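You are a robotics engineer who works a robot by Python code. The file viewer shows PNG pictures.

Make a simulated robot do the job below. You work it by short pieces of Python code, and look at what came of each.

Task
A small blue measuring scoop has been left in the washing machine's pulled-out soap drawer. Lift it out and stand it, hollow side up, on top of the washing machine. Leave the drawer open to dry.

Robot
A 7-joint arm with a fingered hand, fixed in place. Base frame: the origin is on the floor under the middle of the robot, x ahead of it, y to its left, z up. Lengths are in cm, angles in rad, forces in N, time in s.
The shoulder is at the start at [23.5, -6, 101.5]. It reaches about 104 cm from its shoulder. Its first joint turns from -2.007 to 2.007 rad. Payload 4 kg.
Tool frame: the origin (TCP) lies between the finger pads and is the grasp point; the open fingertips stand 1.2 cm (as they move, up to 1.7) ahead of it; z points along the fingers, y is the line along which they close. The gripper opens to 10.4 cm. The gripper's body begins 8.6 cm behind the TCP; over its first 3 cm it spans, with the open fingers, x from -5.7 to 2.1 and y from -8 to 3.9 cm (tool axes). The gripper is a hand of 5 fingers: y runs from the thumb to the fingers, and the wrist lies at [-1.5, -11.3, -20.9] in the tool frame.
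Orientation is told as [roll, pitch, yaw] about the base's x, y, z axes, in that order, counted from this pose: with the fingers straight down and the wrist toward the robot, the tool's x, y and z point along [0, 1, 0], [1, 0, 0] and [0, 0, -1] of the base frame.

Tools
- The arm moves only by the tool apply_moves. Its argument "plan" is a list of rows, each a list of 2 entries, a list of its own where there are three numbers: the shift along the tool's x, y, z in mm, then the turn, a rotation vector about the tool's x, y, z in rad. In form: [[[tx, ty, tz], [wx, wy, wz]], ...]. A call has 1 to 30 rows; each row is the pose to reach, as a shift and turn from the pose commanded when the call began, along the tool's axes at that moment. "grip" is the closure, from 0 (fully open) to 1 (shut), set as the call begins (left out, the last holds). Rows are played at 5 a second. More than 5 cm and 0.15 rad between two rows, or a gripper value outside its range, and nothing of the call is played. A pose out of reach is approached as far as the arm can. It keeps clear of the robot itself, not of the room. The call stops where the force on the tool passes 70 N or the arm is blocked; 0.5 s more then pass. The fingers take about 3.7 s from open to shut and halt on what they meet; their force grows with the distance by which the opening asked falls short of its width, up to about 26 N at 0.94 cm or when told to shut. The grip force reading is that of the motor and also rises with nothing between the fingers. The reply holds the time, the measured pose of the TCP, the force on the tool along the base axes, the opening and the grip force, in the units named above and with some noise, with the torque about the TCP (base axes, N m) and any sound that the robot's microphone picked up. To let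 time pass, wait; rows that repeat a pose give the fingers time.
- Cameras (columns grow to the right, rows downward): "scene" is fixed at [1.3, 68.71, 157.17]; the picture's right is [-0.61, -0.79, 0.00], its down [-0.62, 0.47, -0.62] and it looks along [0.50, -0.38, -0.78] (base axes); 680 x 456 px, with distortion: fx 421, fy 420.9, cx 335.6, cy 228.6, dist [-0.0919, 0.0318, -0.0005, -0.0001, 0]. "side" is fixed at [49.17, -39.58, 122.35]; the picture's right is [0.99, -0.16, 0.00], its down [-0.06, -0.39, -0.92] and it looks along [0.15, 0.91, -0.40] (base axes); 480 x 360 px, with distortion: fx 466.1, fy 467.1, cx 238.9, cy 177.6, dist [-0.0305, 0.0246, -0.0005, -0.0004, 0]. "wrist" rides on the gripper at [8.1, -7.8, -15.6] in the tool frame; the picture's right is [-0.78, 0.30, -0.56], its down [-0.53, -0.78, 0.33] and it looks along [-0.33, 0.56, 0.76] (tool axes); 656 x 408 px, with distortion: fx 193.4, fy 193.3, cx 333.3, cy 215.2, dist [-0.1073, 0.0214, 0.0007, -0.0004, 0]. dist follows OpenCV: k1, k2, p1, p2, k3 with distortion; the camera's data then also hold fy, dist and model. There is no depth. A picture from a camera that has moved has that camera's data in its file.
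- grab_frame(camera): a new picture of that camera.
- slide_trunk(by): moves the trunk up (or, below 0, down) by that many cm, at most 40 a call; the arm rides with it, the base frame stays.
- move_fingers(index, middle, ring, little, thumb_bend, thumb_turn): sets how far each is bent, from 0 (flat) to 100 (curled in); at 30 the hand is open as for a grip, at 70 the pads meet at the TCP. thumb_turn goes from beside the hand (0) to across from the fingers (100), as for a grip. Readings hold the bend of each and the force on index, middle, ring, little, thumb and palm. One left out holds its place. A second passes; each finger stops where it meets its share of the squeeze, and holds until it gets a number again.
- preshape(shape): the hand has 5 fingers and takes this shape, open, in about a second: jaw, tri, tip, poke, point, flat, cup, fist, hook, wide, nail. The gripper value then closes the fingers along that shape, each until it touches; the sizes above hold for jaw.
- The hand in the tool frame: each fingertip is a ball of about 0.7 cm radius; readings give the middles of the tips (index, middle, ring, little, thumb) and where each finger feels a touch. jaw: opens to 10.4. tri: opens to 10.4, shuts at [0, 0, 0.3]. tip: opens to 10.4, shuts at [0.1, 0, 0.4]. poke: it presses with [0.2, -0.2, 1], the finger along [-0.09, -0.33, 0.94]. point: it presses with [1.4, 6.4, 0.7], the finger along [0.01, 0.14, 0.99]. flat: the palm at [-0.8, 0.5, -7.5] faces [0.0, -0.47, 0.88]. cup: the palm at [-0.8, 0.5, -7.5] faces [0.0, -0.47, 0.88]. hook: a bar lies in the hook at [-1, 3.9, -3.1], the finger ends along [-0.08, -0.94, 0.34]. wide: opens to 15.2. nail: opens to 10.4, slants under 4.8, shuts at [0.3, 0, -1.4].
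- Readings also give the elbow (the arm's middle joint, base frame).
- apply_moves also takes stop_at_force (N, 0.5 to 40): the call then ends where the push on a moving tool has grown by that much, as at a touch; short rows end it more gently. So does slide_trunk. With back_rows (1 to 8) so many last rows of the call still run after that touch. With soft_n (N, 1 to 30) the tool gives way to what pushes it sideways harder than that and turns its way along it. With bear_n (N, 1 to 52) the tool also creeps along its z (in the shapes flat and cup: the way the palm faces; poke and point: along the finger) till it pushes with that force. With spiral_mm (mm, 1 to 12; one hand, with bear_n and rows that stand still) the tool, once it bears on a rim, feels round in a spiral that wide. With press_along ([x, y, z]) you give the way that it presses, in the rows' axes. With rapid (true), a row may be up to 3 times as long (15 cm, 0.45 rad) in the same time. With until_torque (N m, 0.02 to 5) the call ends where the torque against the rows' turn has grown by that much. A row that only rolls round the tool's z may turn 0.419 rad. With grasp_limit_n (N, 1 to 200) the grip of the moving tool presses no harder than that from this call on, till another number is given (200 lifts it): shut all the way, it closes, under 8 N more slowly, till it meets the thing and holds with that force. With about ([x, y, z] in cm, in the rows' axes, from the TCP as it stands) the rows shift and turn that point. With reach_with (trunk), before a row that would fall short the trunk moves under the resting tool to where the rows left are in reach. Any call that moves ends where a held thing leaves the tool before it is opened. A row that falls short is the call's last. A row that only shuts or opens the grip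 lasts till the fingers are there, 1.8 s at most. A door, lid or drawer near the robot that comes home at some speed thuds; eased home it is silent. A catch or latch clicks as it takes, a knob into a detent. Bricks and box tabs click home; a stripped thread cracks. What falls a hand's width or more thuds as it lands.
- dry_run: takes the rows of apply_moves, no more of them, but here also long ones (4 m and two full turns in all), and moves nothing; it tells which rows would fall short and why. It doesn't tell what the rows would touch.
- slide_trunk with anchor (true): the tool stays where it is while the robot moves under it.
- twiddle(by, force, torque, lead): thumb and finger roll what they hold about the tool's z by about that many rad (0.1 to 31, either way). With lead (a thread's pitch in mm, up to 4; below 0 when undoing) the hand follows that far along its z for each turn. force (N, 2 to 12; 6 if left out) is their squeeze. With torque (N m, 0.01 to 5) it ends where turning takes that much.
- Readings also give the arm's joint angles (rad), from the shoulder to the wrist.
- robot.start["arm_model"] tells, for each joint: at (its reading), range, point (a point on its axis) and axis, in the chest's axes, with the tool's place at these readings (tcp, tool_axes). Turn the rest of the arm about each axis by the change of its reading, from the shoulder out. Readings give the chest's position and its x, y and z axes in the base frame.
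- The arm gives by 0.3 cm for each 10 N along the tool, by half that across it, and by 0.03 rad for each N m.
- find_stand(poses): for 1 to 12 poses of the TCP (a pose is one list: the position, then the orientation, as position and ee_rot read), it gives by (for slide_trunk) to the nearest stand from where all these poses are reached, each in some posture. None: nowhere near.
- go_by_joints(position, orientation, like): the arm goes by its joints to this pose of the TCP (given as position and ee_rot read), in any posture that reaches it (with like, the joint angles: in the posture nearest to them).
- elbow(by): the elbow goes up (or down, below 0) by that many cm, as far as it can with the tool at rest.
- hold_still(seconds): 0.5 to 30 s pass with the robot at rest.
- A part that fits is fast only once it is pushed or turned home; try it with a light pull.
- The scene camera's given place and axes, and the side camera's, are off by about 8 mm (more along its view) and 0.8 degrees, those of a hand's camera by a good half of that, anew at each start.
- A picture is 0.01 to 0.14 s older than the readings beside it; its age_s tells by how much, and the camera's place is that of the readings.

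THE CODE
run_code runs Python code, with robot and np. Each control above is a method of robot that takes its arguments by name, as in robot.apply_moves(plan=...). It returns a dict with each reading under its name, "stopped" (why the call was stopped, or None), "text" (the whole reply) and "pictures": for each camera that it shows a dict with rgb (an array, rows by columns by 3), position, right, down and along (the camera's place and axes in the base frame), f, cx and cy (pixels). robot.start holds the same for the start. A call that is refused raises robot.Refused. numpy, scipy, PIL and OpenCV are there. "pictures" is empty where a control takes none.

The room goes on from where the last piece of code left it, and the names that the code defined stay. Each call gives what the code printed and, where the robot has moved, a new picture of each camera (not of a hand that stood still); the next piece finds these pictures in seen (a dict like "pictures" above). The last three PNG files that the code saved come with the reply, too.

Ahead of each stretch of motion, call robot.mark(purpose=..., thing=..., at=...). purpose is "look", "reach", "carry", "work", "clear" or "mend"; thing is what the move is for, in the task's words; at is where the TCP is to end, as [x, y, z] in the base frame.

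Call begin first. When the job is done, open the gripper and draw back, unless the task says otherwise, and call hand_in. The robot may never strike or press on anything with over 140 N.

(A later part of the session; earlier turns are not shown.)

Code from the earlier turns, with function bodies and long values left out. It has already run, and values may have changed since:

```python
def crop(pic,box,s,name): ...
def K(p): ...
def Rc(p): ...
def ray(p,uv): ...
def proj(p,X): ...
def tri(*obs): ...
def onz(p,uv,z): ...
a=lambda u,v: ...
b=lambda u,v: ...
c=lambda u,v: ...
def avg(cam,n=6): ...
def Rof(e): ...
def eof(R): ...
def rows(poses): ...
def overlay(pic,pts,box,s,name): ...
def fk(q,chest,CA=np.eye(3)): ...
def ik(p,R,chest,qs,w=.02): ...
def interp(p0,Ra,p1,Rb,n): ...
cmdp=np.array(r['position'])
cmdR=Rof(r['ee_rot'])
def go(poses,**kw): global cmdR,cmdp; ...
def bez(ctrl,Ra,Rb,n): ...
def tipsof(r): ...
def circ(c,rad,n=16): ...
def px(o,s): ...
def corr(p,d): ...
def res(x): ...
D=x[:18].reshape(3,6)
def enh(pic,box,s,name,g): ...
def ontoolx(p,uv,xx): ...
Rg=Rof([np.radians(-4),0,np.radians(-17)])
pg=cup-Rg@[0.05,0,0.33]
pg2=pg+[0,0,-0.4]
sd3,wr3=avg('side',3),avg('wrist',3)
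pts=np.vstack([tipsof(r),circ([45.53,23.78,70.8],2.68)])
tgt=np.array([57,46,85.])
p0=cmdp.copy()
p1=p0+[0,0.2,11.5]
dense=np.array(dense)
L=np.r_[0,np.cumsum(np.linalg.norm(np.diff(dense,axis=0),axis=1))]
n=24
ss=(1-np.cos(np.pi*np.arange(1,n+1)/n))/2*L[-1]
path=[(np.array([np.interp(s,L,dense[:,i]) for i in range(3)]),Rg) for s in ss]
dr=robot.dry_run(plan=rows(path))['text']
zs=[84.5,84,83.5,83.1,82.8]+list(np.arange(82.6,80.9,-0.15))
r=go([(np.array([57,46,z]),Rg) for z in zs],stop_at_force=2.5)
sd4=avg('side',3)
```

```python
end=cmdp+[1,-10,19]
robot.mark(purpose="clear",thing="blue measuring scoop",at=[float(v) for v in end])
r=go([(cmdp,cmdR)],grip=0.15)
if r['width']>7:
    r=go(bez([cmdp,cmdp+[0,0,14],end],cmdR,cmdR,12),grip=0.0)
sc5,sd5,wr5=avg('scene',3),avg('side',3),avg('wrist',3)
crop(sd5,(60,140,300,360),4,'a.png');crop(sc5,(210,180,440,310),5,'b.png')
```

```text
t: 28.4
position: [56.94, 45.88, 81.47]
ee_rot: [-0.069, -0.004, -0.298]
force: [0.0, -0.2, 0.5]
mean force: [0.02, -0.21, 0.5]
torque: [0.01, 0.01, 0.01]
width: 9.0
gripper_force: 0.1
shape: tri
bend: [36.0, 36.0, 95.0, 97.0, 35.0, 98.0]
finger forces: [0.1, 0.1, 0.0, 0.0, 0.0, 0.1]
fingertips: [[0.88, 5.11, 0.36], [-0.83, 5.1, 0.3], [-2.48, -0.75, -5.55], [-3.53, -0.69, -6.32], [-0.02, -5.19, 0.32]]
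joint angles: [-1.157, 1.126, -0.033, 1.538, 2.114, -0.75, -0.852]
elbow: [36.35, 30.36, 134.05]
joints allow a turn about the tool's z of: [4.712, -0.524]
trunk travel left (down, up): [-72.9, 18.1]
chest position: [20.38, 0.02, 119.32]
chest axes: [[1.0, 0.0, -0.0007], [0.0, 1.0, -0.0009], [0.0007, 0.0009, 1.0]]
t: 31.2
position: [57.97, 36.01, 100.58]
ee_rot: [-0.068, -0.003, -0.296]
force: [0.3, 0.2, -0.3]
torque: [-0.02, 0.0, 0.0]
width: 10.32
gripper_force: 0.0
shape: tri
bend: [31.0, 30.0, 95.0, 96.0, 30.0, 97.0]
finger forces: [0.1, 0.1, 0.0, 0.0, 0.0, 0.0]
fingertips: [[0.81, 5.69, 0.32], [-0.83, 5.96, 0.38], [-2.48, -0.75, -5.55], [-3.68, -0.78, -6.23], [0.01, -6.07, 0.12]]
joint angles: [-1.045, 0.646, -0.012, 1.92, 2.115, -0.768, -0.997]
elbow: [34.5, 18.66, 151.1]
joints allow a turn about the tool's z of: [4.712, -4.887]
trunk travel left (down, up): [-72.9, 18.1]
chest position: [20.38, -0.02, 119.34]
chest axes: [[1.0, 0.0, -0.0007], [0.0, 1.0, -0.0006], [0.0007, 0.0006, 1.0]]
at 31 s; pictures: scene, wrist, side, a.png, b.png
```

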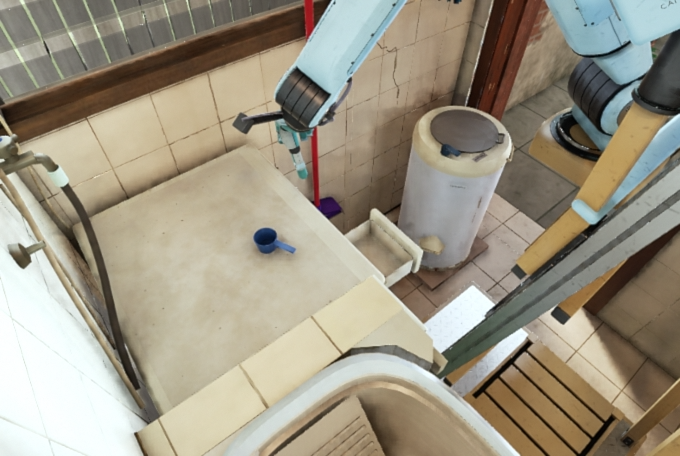

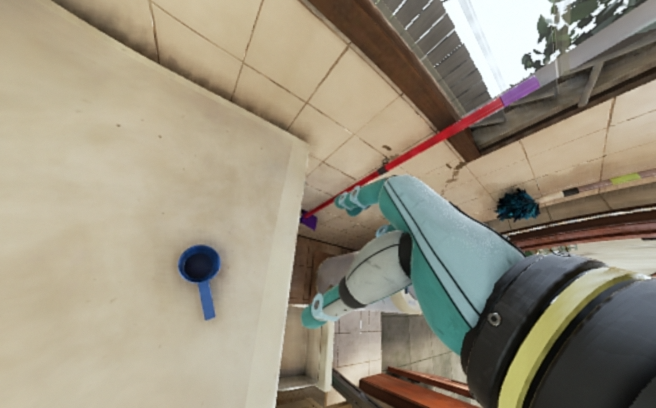

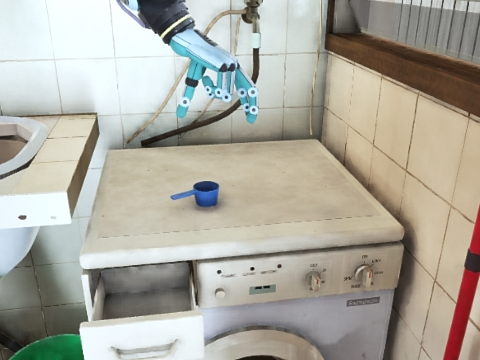

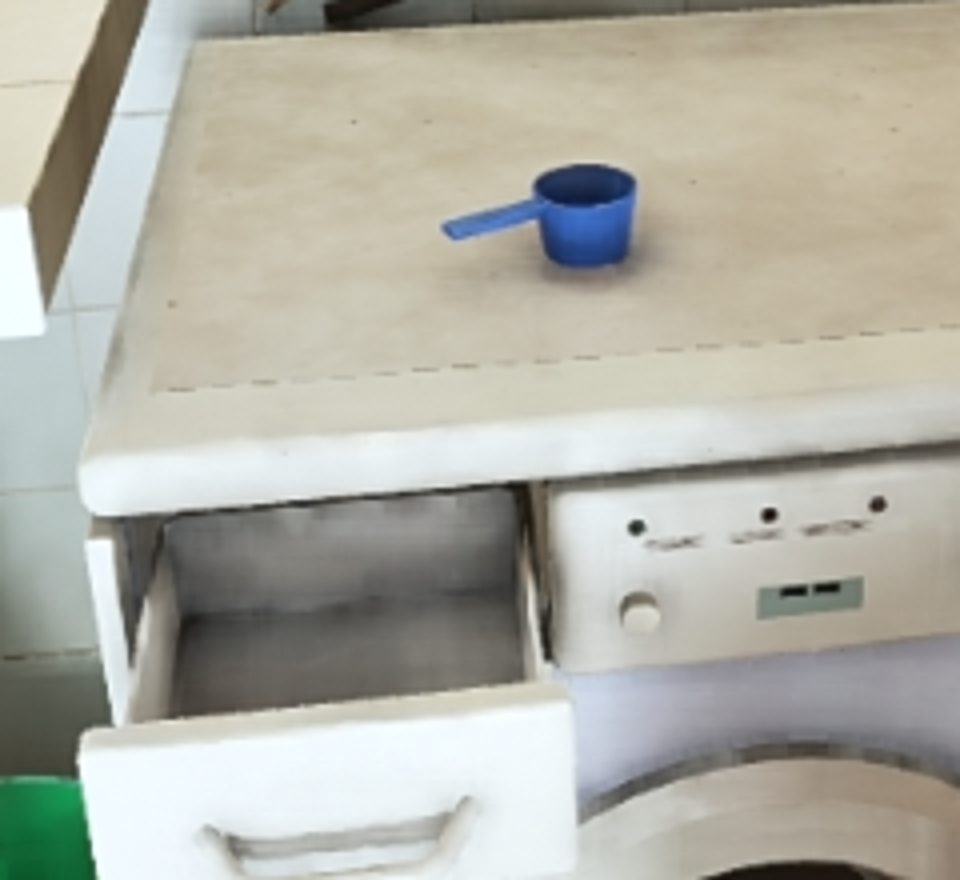

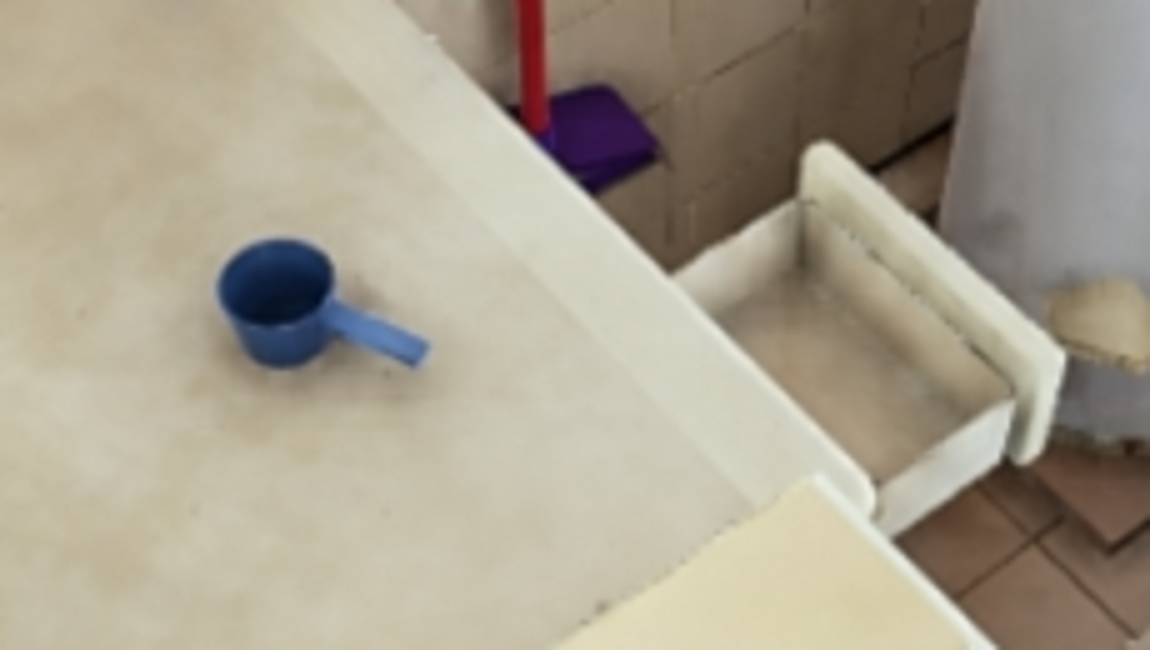

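Request:
hand_in()

```text
Handed in.
```

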